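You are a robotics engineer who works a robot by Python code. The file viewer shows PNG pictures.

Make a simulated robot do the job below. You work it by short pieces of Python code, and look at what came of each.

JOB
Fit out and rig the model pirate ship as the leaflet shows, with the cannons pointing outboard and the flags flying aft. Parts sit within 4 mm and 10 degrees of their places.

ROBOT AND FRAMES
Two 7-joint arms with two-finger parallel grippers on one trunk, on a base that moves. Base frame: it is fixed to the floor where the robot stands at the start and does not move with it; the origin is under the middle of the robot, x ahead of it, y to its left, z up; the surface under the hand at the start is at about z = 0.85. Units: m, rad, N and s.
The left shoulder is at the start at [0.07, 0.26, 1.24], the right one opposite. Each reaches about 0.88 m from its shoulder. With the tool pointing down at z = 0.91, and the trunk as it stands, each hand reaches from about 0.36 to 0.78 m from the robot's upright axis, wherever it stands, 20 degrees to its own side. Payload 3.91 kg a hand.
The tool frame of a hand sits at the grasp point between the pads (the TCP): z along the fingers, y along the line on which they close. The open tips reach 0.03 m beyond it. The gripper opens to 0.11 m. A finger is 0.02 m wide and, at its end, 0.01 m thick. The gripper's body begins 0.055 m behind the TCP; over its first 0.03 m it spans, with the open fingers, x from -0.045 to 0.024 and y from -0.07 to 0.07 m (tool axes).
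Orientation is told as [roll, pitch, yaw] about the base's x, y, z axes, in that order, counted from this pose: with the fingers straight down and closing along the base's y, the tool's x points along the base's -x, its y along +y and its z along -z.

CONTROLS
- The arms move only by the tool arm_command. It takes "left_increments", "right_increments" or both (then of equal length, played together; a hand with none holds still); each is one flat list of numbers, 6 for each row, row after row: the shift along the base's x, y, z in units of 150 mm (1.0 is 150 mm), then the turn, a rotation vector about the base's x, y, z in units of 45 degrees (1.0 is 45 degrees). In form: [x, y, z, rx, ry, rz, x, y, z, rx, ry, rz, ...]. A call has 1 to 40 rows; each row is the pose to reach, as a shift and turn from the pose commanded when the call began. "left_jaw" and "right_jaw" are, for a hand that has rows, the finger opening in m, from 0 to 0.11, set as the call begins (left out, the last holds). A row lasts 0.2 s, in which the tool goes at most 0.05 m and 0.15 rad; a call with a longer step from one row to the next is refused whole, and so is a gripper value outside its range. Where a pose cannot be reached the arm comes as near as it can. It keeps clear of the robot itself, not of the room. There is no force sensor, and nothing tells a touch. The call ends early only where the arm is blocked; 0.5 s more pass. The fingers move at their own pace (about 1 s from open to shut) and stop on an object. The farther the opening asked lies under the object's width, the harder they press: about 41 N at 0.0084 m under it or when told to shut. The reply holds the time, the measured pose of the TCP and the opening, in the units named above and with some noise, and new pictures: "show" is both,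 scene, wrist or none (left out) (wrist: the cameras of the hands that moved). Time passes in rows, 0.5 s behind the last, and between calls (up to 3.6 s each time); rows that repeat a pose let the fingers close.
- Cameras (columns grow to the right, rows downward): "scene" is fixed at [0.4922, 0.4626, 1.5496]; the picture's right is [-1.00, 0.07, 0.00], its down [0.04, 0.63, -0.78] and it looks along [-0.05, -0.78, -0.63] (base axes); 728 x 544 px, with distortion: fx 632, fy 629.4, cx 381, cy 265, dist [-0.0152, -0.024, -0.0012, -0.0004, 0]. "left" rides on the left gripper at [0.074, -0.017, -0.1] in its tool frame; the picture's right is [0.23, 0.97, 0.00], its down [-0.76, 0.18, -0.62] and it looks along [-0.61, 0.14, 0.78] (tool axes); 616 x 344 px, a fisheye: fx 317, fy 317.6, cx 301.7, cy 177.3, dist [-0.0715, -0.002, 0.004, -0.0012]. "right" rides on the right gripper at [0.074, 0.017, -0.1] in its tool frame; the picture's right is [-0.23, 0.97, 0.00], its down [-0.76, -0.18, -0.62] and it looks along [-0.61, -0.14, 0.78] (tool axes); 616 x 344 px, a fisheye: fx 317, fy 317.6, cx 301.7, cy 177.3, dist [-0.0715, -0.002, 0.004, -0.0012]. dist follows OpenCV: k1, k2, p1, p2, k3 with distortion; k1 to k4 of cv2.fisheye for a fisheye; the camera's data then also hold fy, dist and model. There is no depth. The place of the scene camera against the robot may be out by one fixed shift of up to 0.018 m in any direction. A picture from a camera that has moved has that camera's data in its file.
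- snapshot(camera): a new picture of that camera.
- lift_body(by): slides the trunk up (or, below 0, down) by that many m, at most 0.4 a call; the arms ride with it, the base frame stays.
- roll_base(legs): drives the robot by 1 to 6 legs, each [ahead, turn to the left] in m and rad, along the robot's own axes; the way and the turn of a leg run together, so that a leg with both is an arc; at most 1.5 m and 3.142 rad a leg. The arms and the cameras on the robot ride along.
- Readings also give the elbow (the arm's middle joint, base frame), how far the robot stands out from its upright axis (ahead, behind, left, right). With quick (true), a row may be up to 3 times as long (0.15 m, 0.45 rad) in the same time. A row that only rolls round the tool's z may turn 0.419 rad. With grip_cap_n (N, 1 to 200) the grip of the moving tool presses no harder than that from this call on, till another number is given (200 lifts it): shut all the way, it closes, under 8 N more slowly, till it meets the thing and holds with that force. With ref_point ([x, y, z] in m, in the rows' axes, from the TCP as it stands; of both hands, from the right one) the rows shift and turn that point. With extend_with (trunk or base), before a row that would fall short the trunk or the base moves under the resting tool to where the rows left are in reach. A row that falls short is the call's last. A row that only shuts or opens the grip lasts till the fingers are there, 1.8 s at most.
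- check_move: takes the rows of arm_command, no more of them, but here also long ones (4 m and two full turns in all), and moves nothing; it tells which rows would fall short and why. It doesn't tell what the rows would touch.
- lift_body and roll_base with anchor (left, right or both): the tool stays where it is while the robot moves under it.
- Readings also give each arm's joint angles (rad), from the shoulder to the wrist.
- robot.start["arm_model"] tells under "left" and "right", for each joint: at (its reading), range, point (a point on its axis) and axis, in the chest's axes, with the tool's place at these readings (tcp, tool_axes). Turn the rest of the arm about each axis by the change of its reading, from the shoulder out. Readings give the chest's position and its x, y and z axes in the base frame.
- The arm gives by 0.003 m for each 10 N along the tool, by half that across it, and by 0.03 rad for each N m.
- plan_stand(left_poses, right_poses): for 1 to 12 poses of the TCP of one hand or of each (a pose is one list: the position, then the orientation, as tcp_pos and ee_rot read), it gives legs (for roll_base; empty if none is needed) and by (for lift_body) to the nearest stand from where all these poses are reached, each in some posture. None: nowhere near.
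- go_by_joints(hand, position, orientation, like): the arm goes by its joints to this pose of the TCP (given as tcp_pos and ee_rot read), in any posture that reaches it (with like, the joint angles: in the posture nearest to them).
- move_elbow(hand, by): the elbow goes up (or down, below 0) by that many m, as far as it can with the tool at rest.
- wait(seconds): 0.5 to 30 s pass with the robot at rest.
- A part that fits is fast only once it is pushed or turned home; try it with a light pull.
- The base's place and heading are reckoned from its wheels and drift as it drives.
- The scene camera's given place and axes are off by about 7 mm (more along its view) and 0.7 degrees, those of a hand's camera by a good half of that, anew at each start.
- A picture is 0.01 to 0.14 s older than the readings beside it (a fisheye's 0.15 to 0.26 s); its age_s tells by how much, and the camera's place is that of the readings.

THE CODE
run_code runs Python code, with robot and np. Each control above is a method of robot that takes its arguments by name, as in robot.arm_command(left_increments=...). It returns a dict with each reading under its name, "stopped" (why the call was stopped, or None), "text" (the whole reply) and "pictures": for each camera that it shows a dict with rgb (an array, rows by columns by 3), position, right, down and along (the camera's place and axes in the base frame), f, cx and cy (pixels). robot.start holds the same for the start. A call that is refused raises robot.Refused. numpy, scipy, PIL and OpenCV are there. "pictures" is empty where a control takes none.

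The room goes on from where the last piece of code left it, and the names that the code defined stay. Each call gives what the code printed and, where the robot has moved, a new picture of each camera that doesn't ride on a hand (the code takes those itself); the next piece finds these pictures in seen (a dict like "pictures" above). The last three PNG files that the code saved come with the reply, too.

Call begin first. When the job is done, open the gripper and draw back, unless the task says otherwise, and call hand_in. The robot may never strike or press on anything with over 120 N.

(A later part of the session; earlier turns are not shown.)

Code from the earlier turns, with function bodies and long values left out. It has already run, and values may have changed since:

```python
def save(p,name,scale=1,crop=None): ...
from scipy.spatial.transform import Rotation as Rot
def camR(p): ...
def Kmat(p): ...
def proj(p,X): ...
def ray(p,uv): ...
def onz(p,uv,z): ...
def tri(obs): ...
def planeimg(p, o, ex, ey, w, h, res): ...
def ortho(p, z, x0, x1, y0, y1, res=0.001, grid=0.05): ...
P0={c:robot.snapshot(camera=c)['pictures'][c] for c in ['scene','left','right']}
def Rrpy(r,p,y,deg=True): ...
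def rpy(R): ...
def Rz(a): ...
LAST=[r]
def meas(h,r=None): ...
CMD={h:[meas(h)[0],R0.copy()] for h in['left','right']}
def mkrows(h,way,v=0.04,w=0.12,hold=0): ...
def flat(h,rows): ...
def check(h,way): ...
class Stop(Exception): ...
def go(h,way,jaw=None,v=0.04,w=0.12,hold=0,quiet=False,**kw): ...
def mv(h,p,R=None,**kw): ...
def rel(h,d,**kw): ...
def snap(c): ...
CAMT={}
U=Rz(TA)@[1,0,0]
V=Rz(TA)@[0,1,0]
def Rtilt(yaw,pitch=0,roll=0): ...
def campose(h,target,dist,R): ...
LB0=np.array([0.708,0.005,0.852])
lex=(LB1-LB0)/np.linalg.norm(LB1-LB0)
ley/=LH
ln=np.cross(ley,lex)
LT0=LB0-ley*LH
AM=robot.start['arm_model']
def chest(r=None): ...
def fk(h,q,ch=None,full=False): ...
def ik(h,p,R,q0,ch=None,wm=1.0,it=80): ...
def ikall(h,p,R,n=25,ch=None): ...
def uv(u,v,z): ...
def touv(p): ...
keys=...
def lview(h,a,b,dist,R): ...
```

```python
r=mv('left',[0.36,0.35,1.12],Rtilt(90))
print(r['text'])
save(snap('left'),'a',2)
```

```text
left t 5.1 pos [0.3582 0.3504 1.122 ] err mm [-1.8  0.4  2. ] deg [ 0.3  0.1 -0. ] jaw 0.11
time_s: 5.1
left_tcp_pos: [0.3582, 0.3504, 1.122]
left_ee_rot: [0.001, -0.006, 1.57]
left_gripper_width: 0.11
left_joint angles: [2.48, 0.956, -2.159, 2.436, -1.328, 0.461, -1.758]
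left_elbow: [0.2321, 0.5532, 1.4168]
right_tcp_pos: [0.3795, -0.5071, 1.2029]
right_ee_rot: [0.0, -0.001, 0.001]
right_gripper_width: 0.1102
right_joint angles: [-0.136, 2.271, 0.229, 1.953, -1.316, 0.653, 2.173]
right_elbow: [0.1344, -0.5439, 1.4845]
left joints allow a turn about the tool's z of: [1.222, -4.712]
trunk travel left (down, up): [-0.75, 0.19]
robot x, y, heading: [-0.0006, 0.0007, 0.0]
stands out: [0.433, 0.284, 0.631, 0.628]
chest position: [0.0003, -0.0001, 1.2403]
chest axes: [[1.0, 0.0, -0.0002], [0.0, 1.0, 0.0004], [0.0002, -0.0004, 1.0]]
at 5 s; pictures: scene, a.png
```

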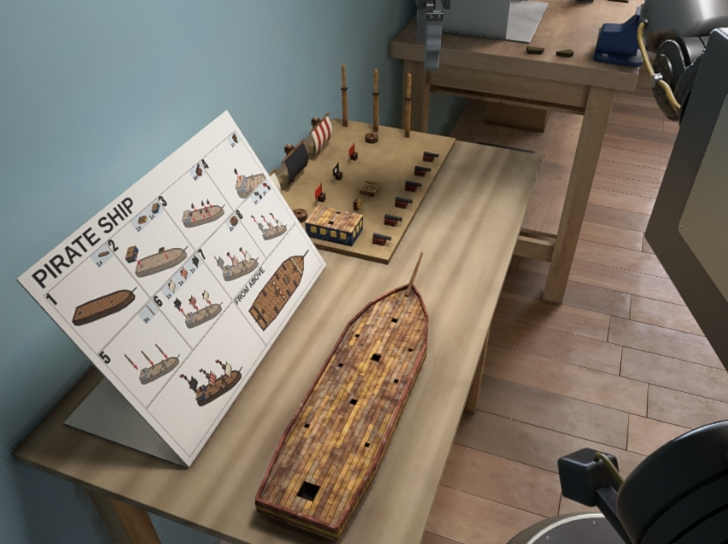

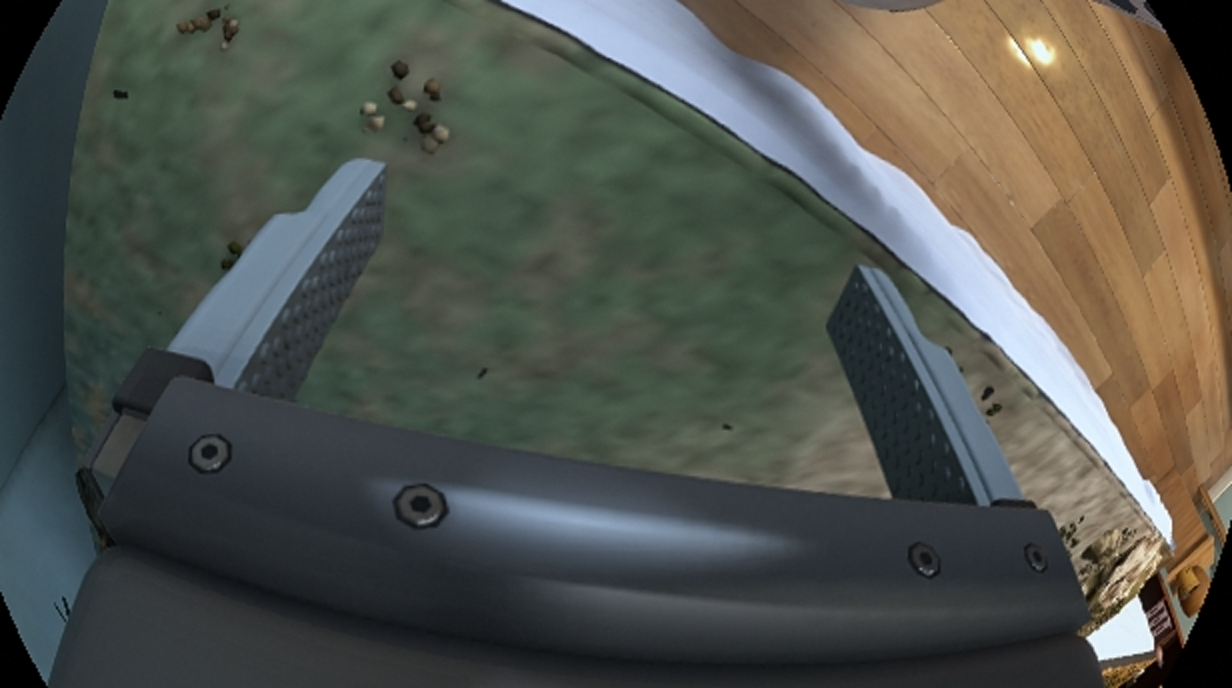

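```python
for h in ['left','right']:
    p=snap(h); P,RR=fk(h,LAST[0][h+'_joint angles'])
    print(h,'fk',P,'read',p['tcp'][0],'cmd',CMD[h][0])
    print(' cam in fk tool',RR.T@(p['position']-P), camR(p)@RR)
for h in['left','right']:
    p=P0[h]; P,RR=fk(h,AM[h]['at'],chest(robot.start)); print(h,P,RR.T@(p['position']-P), camR(p)@RR)
for yaw,pitch in [(-10,0),(-10,-15),(170,0),(170,-30)]:
    R=Rtilt(yaw,pitch)
    for a,b in [(0.1,0.1),(0.3,0.1),(0.1,0.22),(0.3,0.22)]:
        if yaw>100: continue
        tp,cl=lview('right',a,b,0.21,R)
        print(yaw,pitch,a,b,tp,round(cl,3),check('right',[(tp,R)])[:250])
        for o in ikall('right',tp,R,8)[:3]: print('      ',np.round(o[0],2),round(o[1],2),np.round(o[2],2))
```

```text
left fk [0.3576 0.3506 1.122 ] read [0.3582 0.3504 1.122 ] cmd [0.36 0.35 1.12]
 cam in fk tool [ 0.0727 -0.0177 -0.1006] [[ 0.2273  0.9738 -0.0012]
 [-0.7613  0.1769 -0.6238]
 [-0.6072  0.1428  0.7817]]
right fk [ 0.3795 -0.5063  1.2037] read [ 0.3795 -0.5071  1.2029] cmd [ 0.3794 -0.5069  1.2031]
 cam in fk tool [ 0.0732  0.0177 -0.0993] [[-0.2258  0.9742 -0.0022]
 [-0.7614 -0.1779 -0.6232]
 [-0.6075 -0.1391  0.782 ]]
left [0.3167 0.0002 1.1658] [ 0.0739 -0.0167 -0.1   ] [[ 0.2253  0.9742  0.0002]
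 [-0.7617  0.1762 -0.6236]
 [-0.6076  0.1404  0.7818]]
right [ 0.3796 -0.5062  1.2038] [ 0.0734  0.0179 -0.0994] [[-0.2267  0.9739 -0.0017]
 [-0.7619 -0.1785 -0.6225]
 [-0.6066 -0.1399  0.7826]]
-10 0 0.1 0.1 [ 0.7062 -0.1033  1.1013] 0.065 right hand would fall short: row 2 (row 2: joint 2, 5 at its end (1 is at the shoulder); short by 0.256 m and 0.087 rad; another posture of the arm reaches the last pose; with extend_with the robot looks for a place from which the rows are in reach)
-10 0 0.3 0.1 [ 0.6303 -0.2884  1.1013] 0.065 right hand would fall short: row 2 (row 2: joint 2, 5 at its end (1 is at the shoulder); short by 0.067 m and 0.035 rad; another posture of the arm reaches the last pose; with extend_with the robot looks for a place from which the rows are in reach)
-10 0 0.1 0.22 [ 0.6557 -0.0826  0.9944] 0.065 right hand would fall short: row 2 (row 2: joint 1, 2, 5 at its end (1 is at the shoulder); short by 0.235 m and 0.07 rad; another posture of the arm reaches the last pose; with extend_with the robot looks for a place from which the rows are in reach
-10 0 0.3 0.22 [ 0.5797 -0.2676  0.9944] 0.065 right hand would fall short: row 2 (row 2: joint 1, 2 at its end (1 is at the shoulder); short by 0.046 m and 0.017 rad; another posture of the arm reaches the last pose; with extend_with the robot looks for a place from which the rows are in reach)
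-10 -15 0.1 0.1 [ 0.6917 -0.1008  1.0851] 0.064 right hand would fall short: row 2 (row 2: joint 2, 5 at its end (1 is at the shoulder); short by 0.216 m and 0.122 rad; another posture of the arm reaches the last pose; with extend_with the robot looks for a place from which the rows are in reach)
       [ 1.91 -0.   -2.03  0.96 -1.27  0.3   2.73] 0.19 [ 0.43 -0.23  1.35]
-10 -15 0.3 0.1 [ 0.6158 -0.2858  1.0851] 0.064 right hand would fall short: row 2 (row 2: joint 1, 2 at its end (1 is at the shoulder); short by 0.005 m and 0.0 rad; another posture of the arm reaches the last pose; with extend_with the robot looks for a place from which the rows are in reach)
       [ 2.05  0.54 -2.07  1.62 -1.22  0.15  2.79] 0.21 [ 0.38 -0.43  1.38]
-10 -15 0.1 0.22 [ 0.6411 -0.08    0.9782] 0.064 right hand would fall short: row 2 (row 2: joint 1, 2 at its end (1 is at the shoulder); short by 0.215 m and 0.122 rad; another posture of the arm reaches the last pose; with extend_with the robot looks for a place from which the rows are in reach)
       [ 1.72  0.07 -1.9   1.25 -1.26 -0.01  2.93] 0.07 [ 0.45 -0.26  1.29]
       [ 0.81 -0.13 -0.47  1.43  0.23 -2.01  0.42] 0.0 [ 0.36 -0.2   1.  ]
-10 -15 0.3 0.22 [ 0.5652 -0.265   0.9782] 0.064 right hand would fall short: row 2 (row 2: joint 1, 2, 7 at its end (1 is at the shoulder); short by 0.023 m and 0.017 rad; another posture of the arm reaches the last pose; with extend_with the robot looks for a place from which the rows are in reac
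       [ 1.82  0.59 -2.01  1.84 -1.19 -0.13  2.96] 0.04 [ 0.39 -0.45  1.31]
at 5 s; pictures: scene
```

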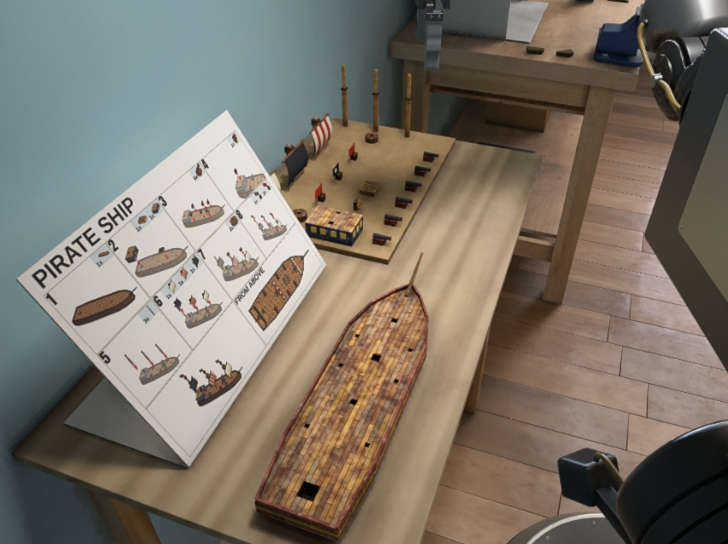

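```python
for a,b,pitch in [(0.2,0.13,85),(0.1,0.08,85),(0.32,0.08,85),(0.1,0.24,70),(0.32,0.24,70)]:
    R=Rtilt(170,pitch)
    tp,cl=lview('right',a,b,0.21,R)
    print(a,b,tp,round(cl,3))
    for o in ikall('right',tp,R,8)[:3]: print('      ',np.round(o[0],2),round(o[1],2),np.round(o[2],2))
for p,R in [([0.42,-0.4,1.22],Rtilt(170,60)),([0.42,-0.4,1.22],Rtilt(157,0)),([0.45,-0.35,1.2],Rtilt(170,80))]:
    print(p)
    for o in ikall('right',p,R,12)[:3]: print('      ',np.round(o[0],2),round(o[1],2),np.round(o[2],2))
```

```text
0.2 0.13 [ 0.6467 -0.2112  1.0698] 0.049
       [ 1.56  0.54 -1.88  1.98 -0.84 -1.63 -0.44] 0.38 [ 0.41 -0.43  1.23]
       [ 0.4  -0.03 -0.43  1.98  0.83 -0.77  2.7 ] 0.3 [ 0.24 -0.24  0.9 ]
0.1 0.08 [ 0.7058 -0.1274  1.1143] 0.049
       [ 1.55  0.38 -1.78  1.74 -0.39 -1.52 -0.97] 0.49 [ 0.43 -0.37  1.22]
       [ 1.46  0.3  -2.02  1.65  1.22 -1.49 -2.32] 0.25 [ 0.44 -0.35  1.19]
       [ 0.64 -0.16 -0.56  1.69  1.   -0.74  2.68] 0.24 [ 0.31 -0.18  0.96]
0.32 0.08 [ 0.6223 -0.3309  1.1143] 0.049
       [ 0.67  0.75 -0.92  2.14  0.97 -1.1  -2.9 ] 0.1 [ 0.27 -0.5   1.02]
       [ 0.36  0.03  0.04  2.16  0.25 -1.03  2.96] 0.05 [ 0.23 -0.27  0.9 ]
0.1 0.24 [ 0.6555 -0.1027  0.9852] 0.038
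       [ 1.26  0.35 -1.85  1.75  0.49 -1.55 -1.73] 0.45 [ 0.42 -0.36  1.12]
       [ 1.23  0.35 -1.57  1.74 -0.53 -1.55 -0.98] 0.45 [ 0.41 -0.36  1.12]
       [ 1.26  0.31 -1.94  1.71  0.89 -1.56 -2.05] 0.45 [ 0.42 -0.35  1.12]
0.32 0.24 [ 0.572  -0.3062  0.9852] 0.038
       [ 1.63  0.69 -2.17  2.17 -1.03 -1.48 -0.04] 0.35 [ 0.38 -0.48  1.24]
       [ 0.15  0.13 -0.2   2.18  0.59 -1.06  2.89] 0.11 [ 0.15 -0.3   0.87]
[0.42, -0.4, 1.22]
[0.42, -0.4, 1.22]
       [-0.3   2.44  0.47  2.01 -1.16  0.73 -0.22] 0.13 [ 0.19 -0.49  1.52]
       [ 2.54 -0.28  2.06  2.03  0.98  0.76  0.23] 0.12 [ 0.29 -0.18  1.54]
       [ 2.73  0.81 -2.44  2.   -1.38  0.68 -0.25] 0.08 [ 0.2  -0.52  1.48]
[0.45, -0.35, 1.2]
at 5 s; pictures: none, as the robot has not moved
```

```python
def sync(r,hands=('left','right')):
    LAST[0]=r
    for h in hands: CMD[h]=list(meas(h))
def lift(by):
    r=robot.lift_body(by=by); sync(r); print(r['stopped'],r['chest position']); return r
def gbj(h,p,R,like):
    r=robot.go_by_joints(hand=h,position=[float(x) for x in p],orientation=[float(x) for x in rpy(R)],like=[float(x) for x in like]); LAST[0]=r
    pm,Rm=meas(h)
    print(r['stopped'],pm,np.round((pm-p)*1000,1),np.degrees(Rot.from_matrix(Rm@R.T).as_rotvec()),r[h+'_joint angles'])
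    CMD[h]=[np.array(p,float),R.copy()] if np.linalg.norm(pm-p)<0.004 else [pm,Rm]
    return r
r=lift(0.15)
tp=np.array([0.42,-0.33,1.27]);R=Rtilt(157)
q,e,m=ik('right',tp,R,[2.4,0.6,-2.2,2.1,-1.25,0.55,0.1]);print(q,e,m)
r=gbj('right',tp,R,q);print(r['text'])
save(snap('right'),'a',2)
```

```text
None [0.0009, 0.0003, 1.3901]
[ 2.3982  0.8148 -2.2035  2.2188 -1.2572  0.435   0.1264] 3.50443260357497e-16 0.20886344837642823
None [ 0.4213 -0.3299  1.2701] [1.3 0.1 0.1] [-0.1357  0.12   -0.1241] [2.358, 0.826, -2.145, 2.213, -1.302, 0.431, 0.126]
time_s: 12.8
left_tcp_pos: [0.3577, 0.3516, 1.2716]
left_ee_rot: [0.002, -0.003, 1.57]
left_gripper_width: 0.11
left_joint angles: [2.492, 0.955, -2.182, 2.435, -1.314, 0.457, -1.761]
left_elbow: [0.2275, 0.5509, 1.5705]
right_tcp_pos: [0.4213, -0.3299, 1.2701]
right_ee_rot: [0.003, -0.001, 2.738]
right_gripper_width: 0.1102
right_joint angles: [2.358, 0.826, -2.145, 2.213, -1.302, 0.431, 0.126]
right_elbow: [0.2787, -0.5226, 1.5729]
trunk travel left (down, up): [-0.9, 0.04]
robot x, y, heading: [-0.0006, 0.0007, 0.0]
stands out: [0.508, 0.284, 0.631, 0.599]
chest position: [0.0005, 0.0004, 1.3906]
chest axes: [[1.0, 0.0, -0.0001], [0.0, 1.0, 0.0], [0.0001, 0.0, 1.0]]
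at 13 s; pictures: scene, a.png
```

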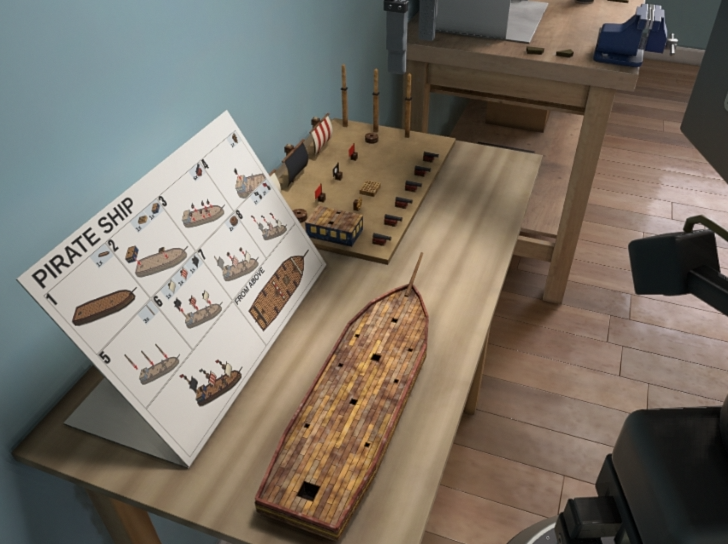

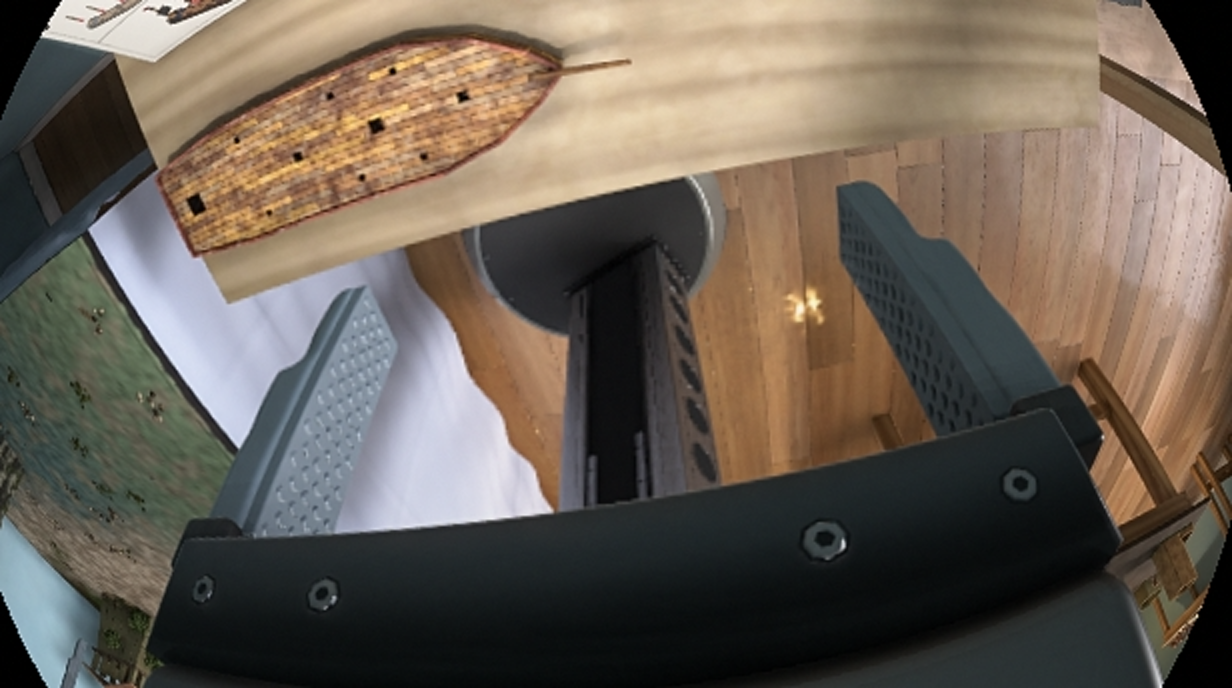

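```python
r=lift(-0.12)
R=Rtilt(170,70); tp,cl=lview('right',0.21,0.17,0.28,R); print(tp,cl)
c=check('right',[(tp,R)]);print(c)
if c.startswith('every'):
    r=mv('right',tp,R); print(r['right_joint angles'])
    LP=[snap('right')]; save(LP[0],'a',2)
    save(planeimg(LP[0],LT0-lex*0.02-ley*0.02,lex,ley,1380,1050,1/3000),'b')
```

```text
None [0.0, 0.0004, 1.2725]
[ 0.6051 -0.2199  1.1061] 0.09538506695071523
every row is in reach
right t 17.7 pos [ 0.6048 -0.2204  1.1048] err mm [-0.3 -0.5 -1.3] deg [ 0.  -0.   0.2] jaw 0.1102
[2.044, 0.016, -2.56, 2.143, -1.421, -1.014, 0.991]
at 18 s; pictures: scene, a.png, b.png
```

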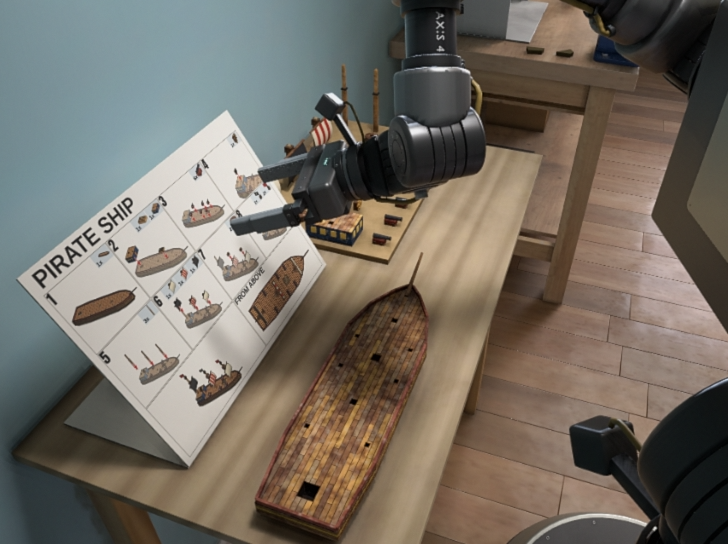

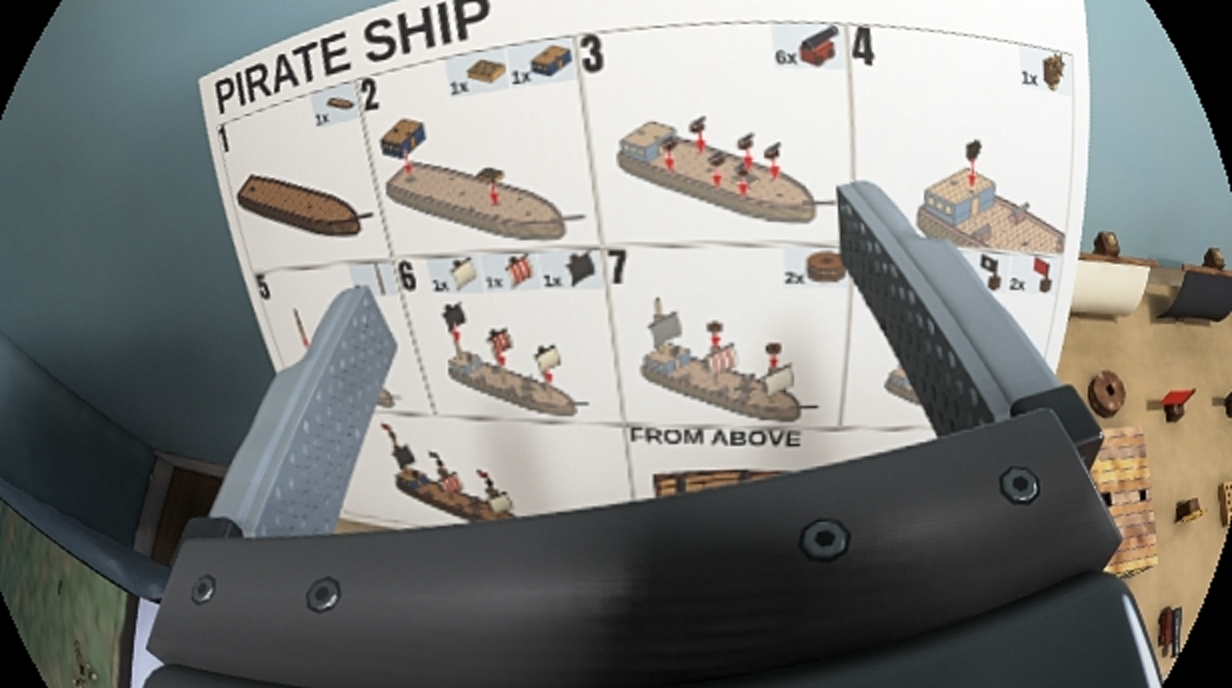

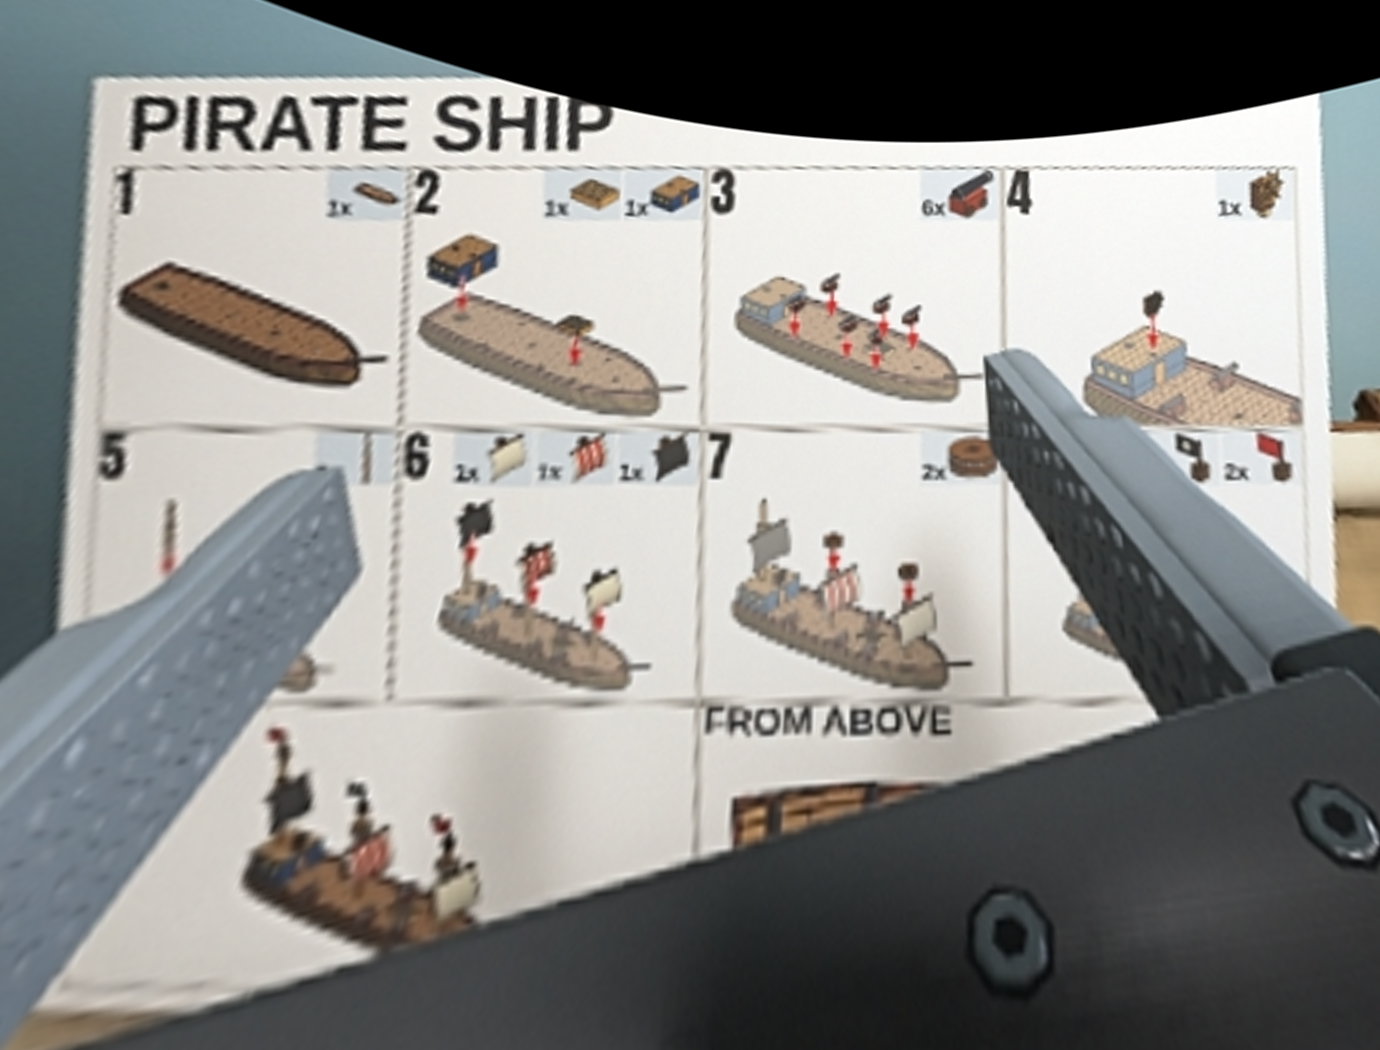

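```python
def lgo(a,b,pitch,clear=0.04,yaw=160):
    R=Rtilt(yaw,pitch); c,M=CAMT['right']
    d=R@(M[2]*np.cos(0.12)-M[1]*np.sin(0.12)); T=LT0+lex*a+ley*b
    for dist in np.arange(0.14,0.4,0.002):
        tp=T-d*dist-R@c
        cl=min((tp+R@np.array([sx*0.01,sy*0.068,0.03])-LB0)@ln for sx in(-1,1) for sy in (-1,1))
        if cl>clear: break
    low=min((tp+R@np.array(o))[2] for o in [[-0.01,0,0.03],[-0.05,0,-0.055],[-0.05,0,-0.12],[-0.06,0,-0.2]])
    c=check('right',[(tp,R)]); print(a,b,tp,round(dist,3),'low',round(low,3),c[:200])
    if c.startswith('every') and low>0.925:
        r=mv('right',tp,R); print(r['right_joint angles']); p=snap('right'); LP.append(p)
        return planeimg(p,LT0+lex*(a-0.11)+ley*(b-0.07),lex,ley,1320,840,1/6000)
for i,(a,b) in enumerate([(0.19,0.08),(0.33,0.08),(0.33,0.17)]):
    im=lgo(a,b,85)
    if im is not None: save(im,'abc'[i])
```

```text
0.19 0.08 [ 0.6669 -0.1918  1.0898] 0.2 low 1.045 right hand would fall short: row 1 (row 1: joint 3, 5 at its end (1 is at the shoulder); short by 0.062 m and 0.279 rad; another posture of the arm reaches the last pose; with extend_with the robot lo
0.33 0.08 [ 0.6137 -0.3213  1.0898] 0.2 low 1.045 right hand would fall short: row 1 (row 1: joint 3, 5 at its end (1 is at the shoulder); short by 0.097 m and 0.297 rad; another posture of the arm reaches the last pose; with extend_with the robot lo
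0.33 0.17 [ 0.5758 -0.3058  1.0096] 0.2 low 0.965 right hand would fall short: row 1 (row 1: joint 3, 5 at its end (1 is at the shoulder); short by 0.127 m and 0.314 rad; another posture of the arm reaches the last pose; with extend_with the robot lo
at 18 s; pictures: scene
```

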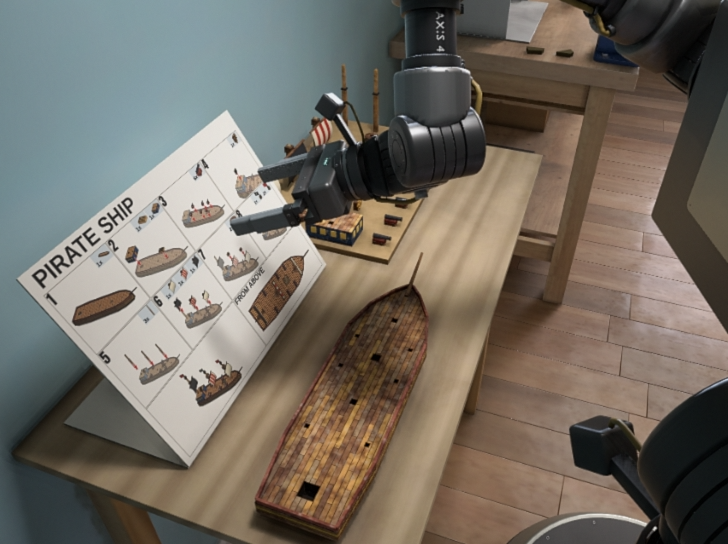

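```python
def lpose(a,b,pitch,clear=0.04,yaw=160):
    R=Rtilt(yaw,pitch); c,M=CAMT['right']
    d=R@(M[2]*np.cos(0.12)-M[1]*np.sin(0.12)); T=LT0+lex*a+ley*b
    for dist in np.arange(0.14,0.4,0.002):
        tp=T-d*dist-R@c
        cl=min((tp+R@np.array([sx*0.01,sy*0.068,0.03])-LB0)@ln for sx in(-1,1) for sy in (-1,1))
        if cl>clear: break
    return tp,R,dist
for yaw,pitch in [(170,70),(160,60),(170,60),(160,50)]:
    for a,b in [(0.19,0.08),(0.33,0.08),(0.33,0.17),(0.12,0.17),(0.12,0.26),(0.31,0.26)]:
        tp,R,dist=lpose(a,b,pitch,yaw=yaw); print(yaw,pitch,a,b,tp,round(dist,3),check('right',[(tp,R)])[:130])
```

```text
170 70 0.19 0.08 [ 0.6656 -0.2055  1.1183] 0.216 every row is in reach
170 70 0.33 0.08 [ 0.6125 -0.335   1.1183] 0.216 every row is in reach
170 70 0.33 0.17 [ 0.5746 -0.3194  1.0382] 0.216 right hand would fall short: row 1 (row 1: joint 3, 5 at its end (1 is at the shoulder); short by 0.104 m and 0.0 rad; another pos
170 70 0.12 0.17 [ 0.6543 -0.1252  1.0382] 0.216 every row is in reach
170 70 0.12 0.26 [ 0.6163 -0.1096  0.9581] 0.216 right hand would fall short: row 1 (row 1: joint 3, 5 at its end (1 is at the shoulder); short by 0.139 m and 0.0 rad; another pos
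170 70 0.31 0.26 [ 0.5442 -0.2854  0.9581] 0.216 right hand would fall short: row 1 (row 1: joint 3, 5 at its end (1 is at the shoulder); short by 0.162 m and 0.0 rad; another pos
160 60 0.19 0.08 [ 0.6837 -0.1987  1.1202] 0.206 every row is in reach
160 60 0.33 0.08 [ 0.6306 -0.3282  1.1202] 0.206 every row is in reach
160 60 0.33 0.17 [ 0.5926 -0.3127  1.0401] 0.206 every row is in reach
160 60 0.12 0.17 [ 0.6724 -0.1184  1.0401] 0.206 every row is in reach
160 60 0.12 0.26 [ 0.6344 -0.1028  0.9599] 0.206 every row is in reach
160 60 0.31 0.26 [ 0.5623 -0.2786  0.9599] 0.206 right hand would fall short: row 1 (row 1: joint 3, 5 at its end (1 is at the shoulder); short by 0.133 m and 0.209 rad; another p
170 60 0.19 0.08 [ 0.6745 -0.2078  1.1341] 0.222 every row is in reach
170 60 0.33 0.08 [ 0.6214 -0.3373  1.1341] 0.222 every row is in reach
170 60 0.33 0.17 [ 0.5834 -0.3217  1.0539] 0.222 every row is in reach
170 60 0.12 0.17 [ 0.6632 -0.1274  1.0539] 0.222 every row is in reach
170 60 0.12 0.26 [ 0.6252 -0.1119  0.9738] 0.222 every row is in reach
170 60 0.31 0.26 [ 0.5531 -0.2877  0.9738] 0.222 every row is in reach
160 50 0.19 0.08 [ 0.691  -0.2028  1.139 ] 0.218 every row is in reach
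160 50 0.33 0.08 [ 0.6378 -0.3324  1.139 ] 0.218 every row is in reach
160 50 0.33 0.17 [ 0.5999 -0.3168  1.0589] 0.218 every row is in reach
160 50 0.12 0.17 [ 0.6796 -0.1225  1.0589] 0.218 every row is in reach
160 50 0.12 0.26 [ 0.6416 -0.107   0.9788] 0.218 every row is in reach
160 50 0.31 0.26 [ 0.5695 -0.2827  0.9788] 0.218 every row is in reach
at 18 s; pictures: scene
```

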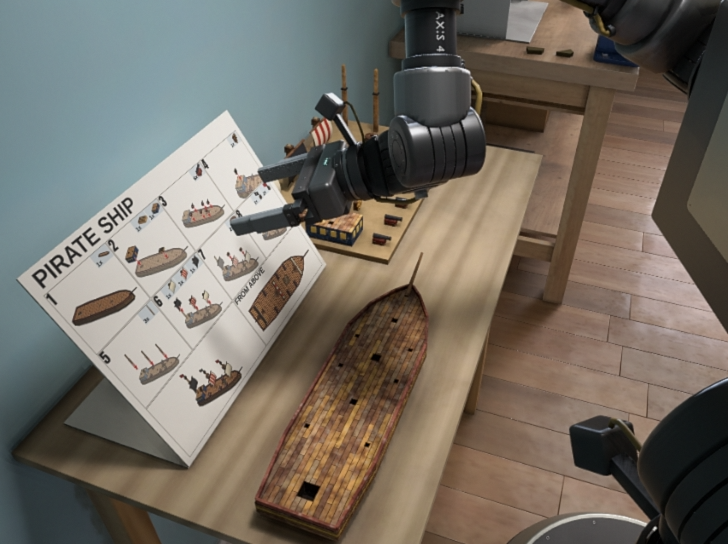

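```python
def lgo(a,b,pitch=60,clear=0.04,yaw=160,up=0.3):
    R=Rtilt(yaw,pitch); c,M=CAMT['right']
    d=R@(M[2]*np.cos(up)-M[1]*np.sin(up)); T=LT0+lex*a+ley*b
    for dist in np.arange(0.14,0.4,0.002):
        tp=T-d*dist-R@c
        cl=min((tp+R@np.array([sx*0.01,sy*0.068,0.03])-LB0)@ln for sx in(-1,1) for sy in (-1,1))
        if cl>clear: break
    low=min((tp+R@np.array(o))[2] for o in [[-0.01,0,0.03],[-0.05,0,-0.055],[-0.05,0,-0.12],[-0.06,0,-0.2]])
    c=check('right',[(tp,R)]); print(a,b,tp,round(dist,3),'low',round(low,3),c[:200])
    if c.startswith('every') and low>0.922:
        r=mv('right',tp,R,hold=1); print(r['right_joint angles']); p=snap('right'); LP.append(p)
        return planeimg(p,LT0+lex*(a-0.11)+ley*(b-0.07),lex,ley,1320,840,1/6000)
for i,(a,b) in enumerate([(0.17,0.08),(0.33,0.08),(0.34,0.17)]):
    im=lgo(a,b)
    if im is not None: save(im,'abc'[i])
```

```text
0.17 0.08 [ 0.6777 -0.1655  1.085 ] 0.186 low 1.061 every row is in reach
right t 18.9 pos [ 0.6761 -0.1636  1.0846] err mm [-1.6  1.9 -0.4] deg [ 0.2 -0.1  0. ] jaw 0.1102
[1.967, 0.007, -2.36, 1.681, -1.211, -0.639, 0.508]
0.33 0.08 [ 0.617  -0.3135  1.085 ] 0.186 low 1.061 every row is in reach
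right t 20.6 pos [ 0.6161 -0.3134  1.0851] err mm [-0.9  0.1  0.1] deg [-0.1 -0.   0.2] jaw 0.1102
[2.007, 0.438, -2.374, 2.059, -1.246, -0.908, 0.438]
0.34 0.17 [ 0.5753 -0.3072  1.0049] 0.186 low 0.981 every row is in reach
right t 21.7 pos [ 0.5746 -0.308   1.0031] err mm [-0.7 -0.8 -1.8] deg [-0.1 -0.   0.2] jaw 0.1102
[1.833, 0.264, -2.529, 2.103, -1.428, -1.052, 0.901]
at 22 s; pictures: scene, a.png, b.png, c.png
```

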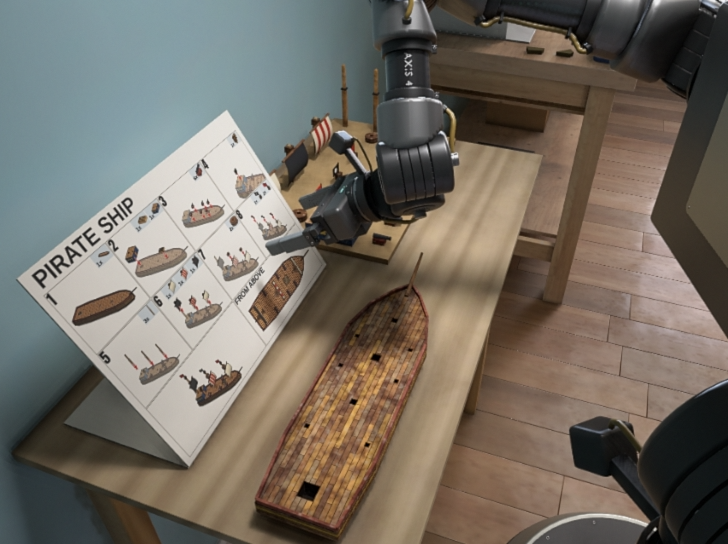

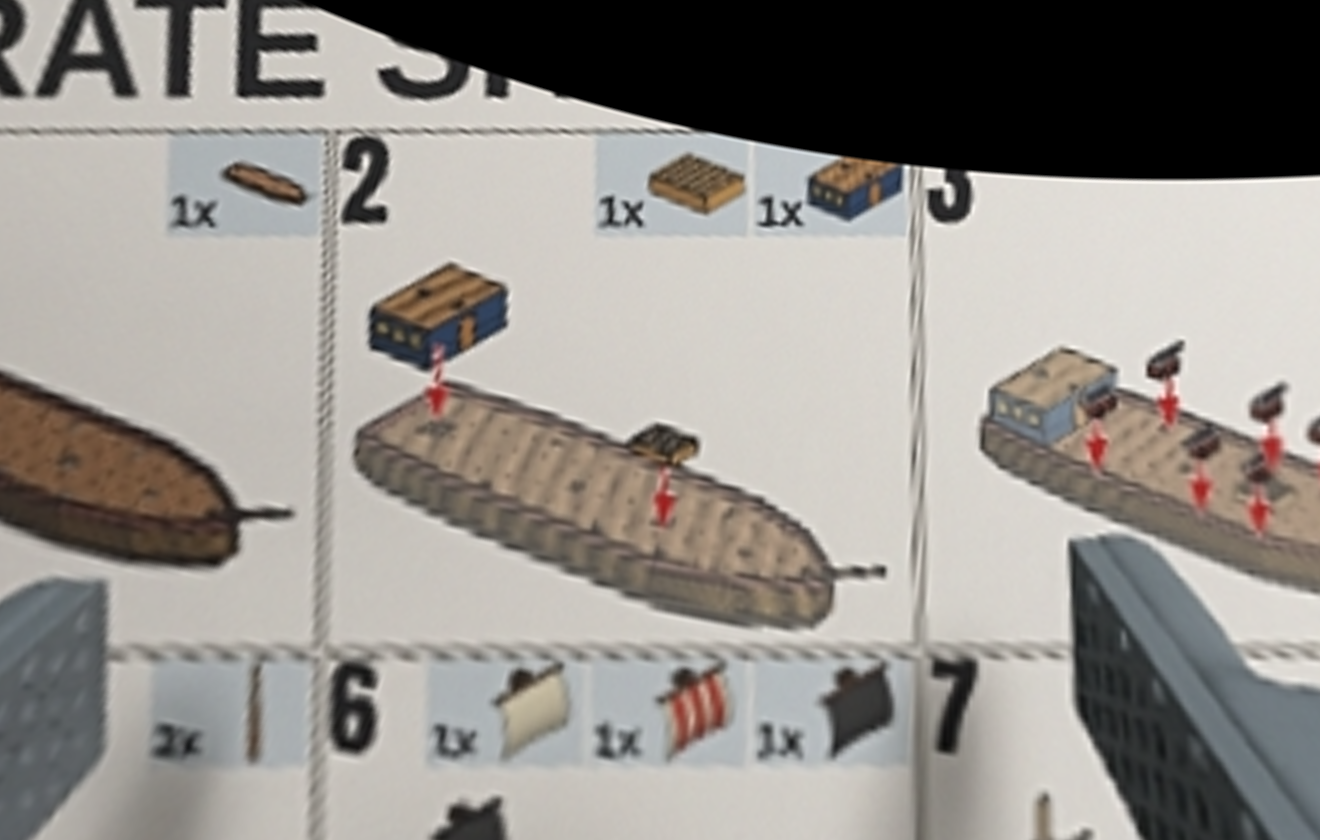

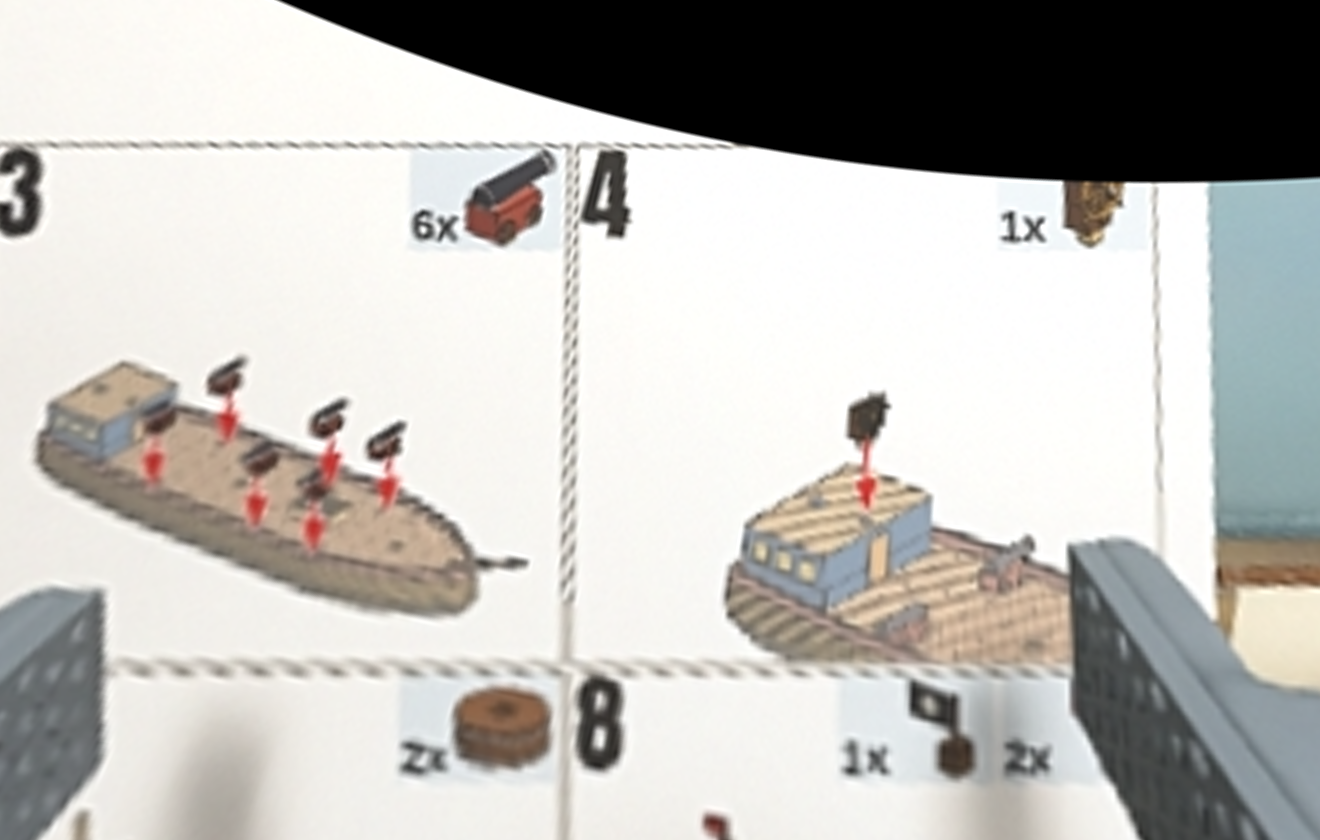

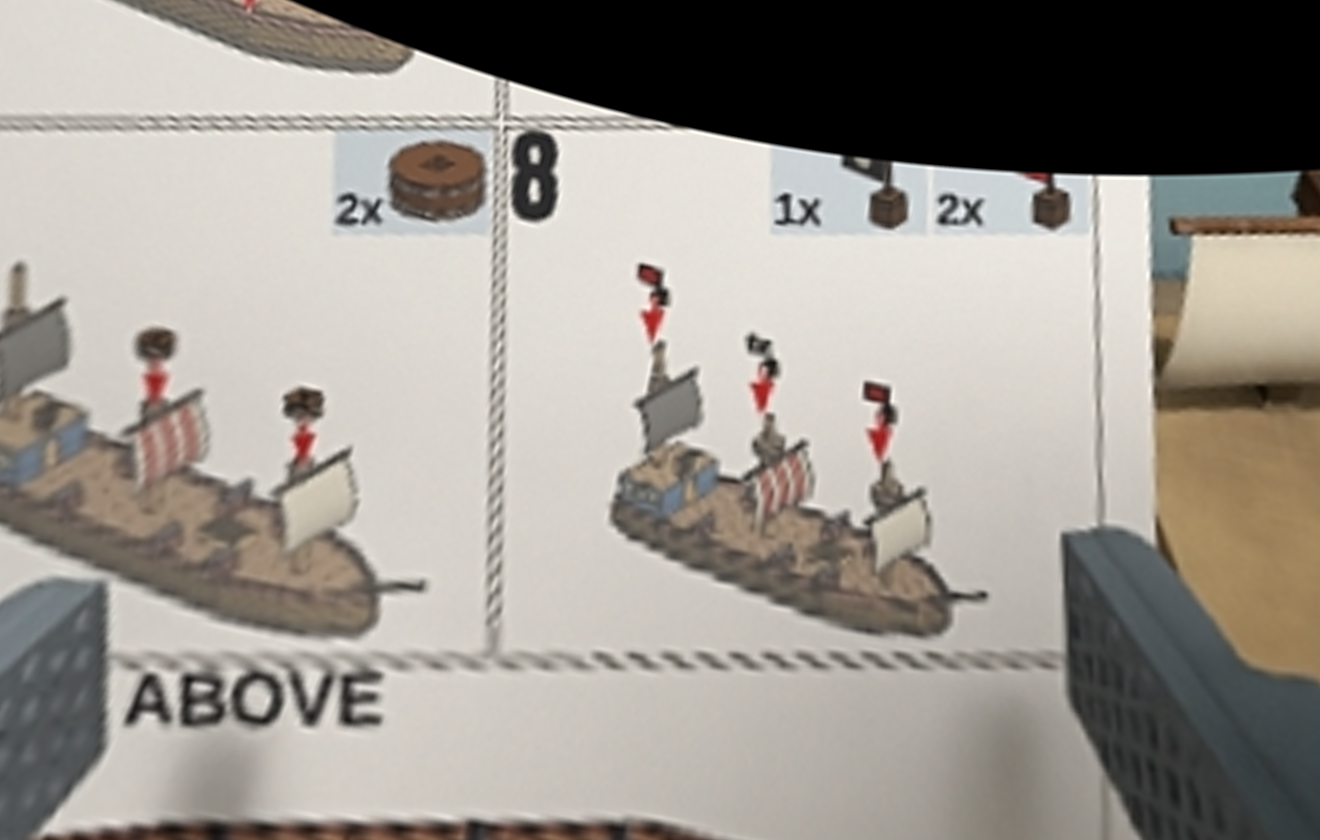

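```python
for i,(a,b,pt,up) in enumerate([(0.11,0.17,60,0.3),(0.12,0.255,52,0.2),(0.30,0.26,50,0.17)]):
    im=lgo(a,b,pt,up=up)
    if im is not None: save(im,'abc'[i])
```

```text
0.11 0.17 [ 0.6626 -0.0944  1.0049] 0.186 low 0.981 every row is in reach
right t 23.7 pos [ 0.6624 -0.0929  1.0039] err mm [-0.2  1.5 -1. ] deg [-0.1 -0.   0.1] jaw 0.1102
[1.761, -0.187, -2.351, 1.48, -1.299, -0.674, 0.597]
0.12 0.255 [ 0.6343 -0.099   0.961 ] 0.202 low 0.935 every row is in reach
right t 24.6 pos [ 0.6346 -0.0971  0.9614] err mm [0.3 1.9 0.4] deg [-0.1  0.3  0.1] jaw 0.1102
[1.712, -0.136, -2.323, 1.536, -1.251, -0.637, 0.571]
0.3 0.26 [ 0.5684 -0.2683  0.966 ] 0.208 low 0.939 every row is in reach
right t 26.5 pos [ 0.5667 -0.2672  0.9646] err mm [-1.7  1.1 -1.4] deg [ 0.1 -0.2  0.1] jaw 0.1102
[1.792, 0.243, -2.461, 2.037, -1.234, -0.902, 0.688]
at 26 s; pictures: scene, a.png, b.png, c.png
```

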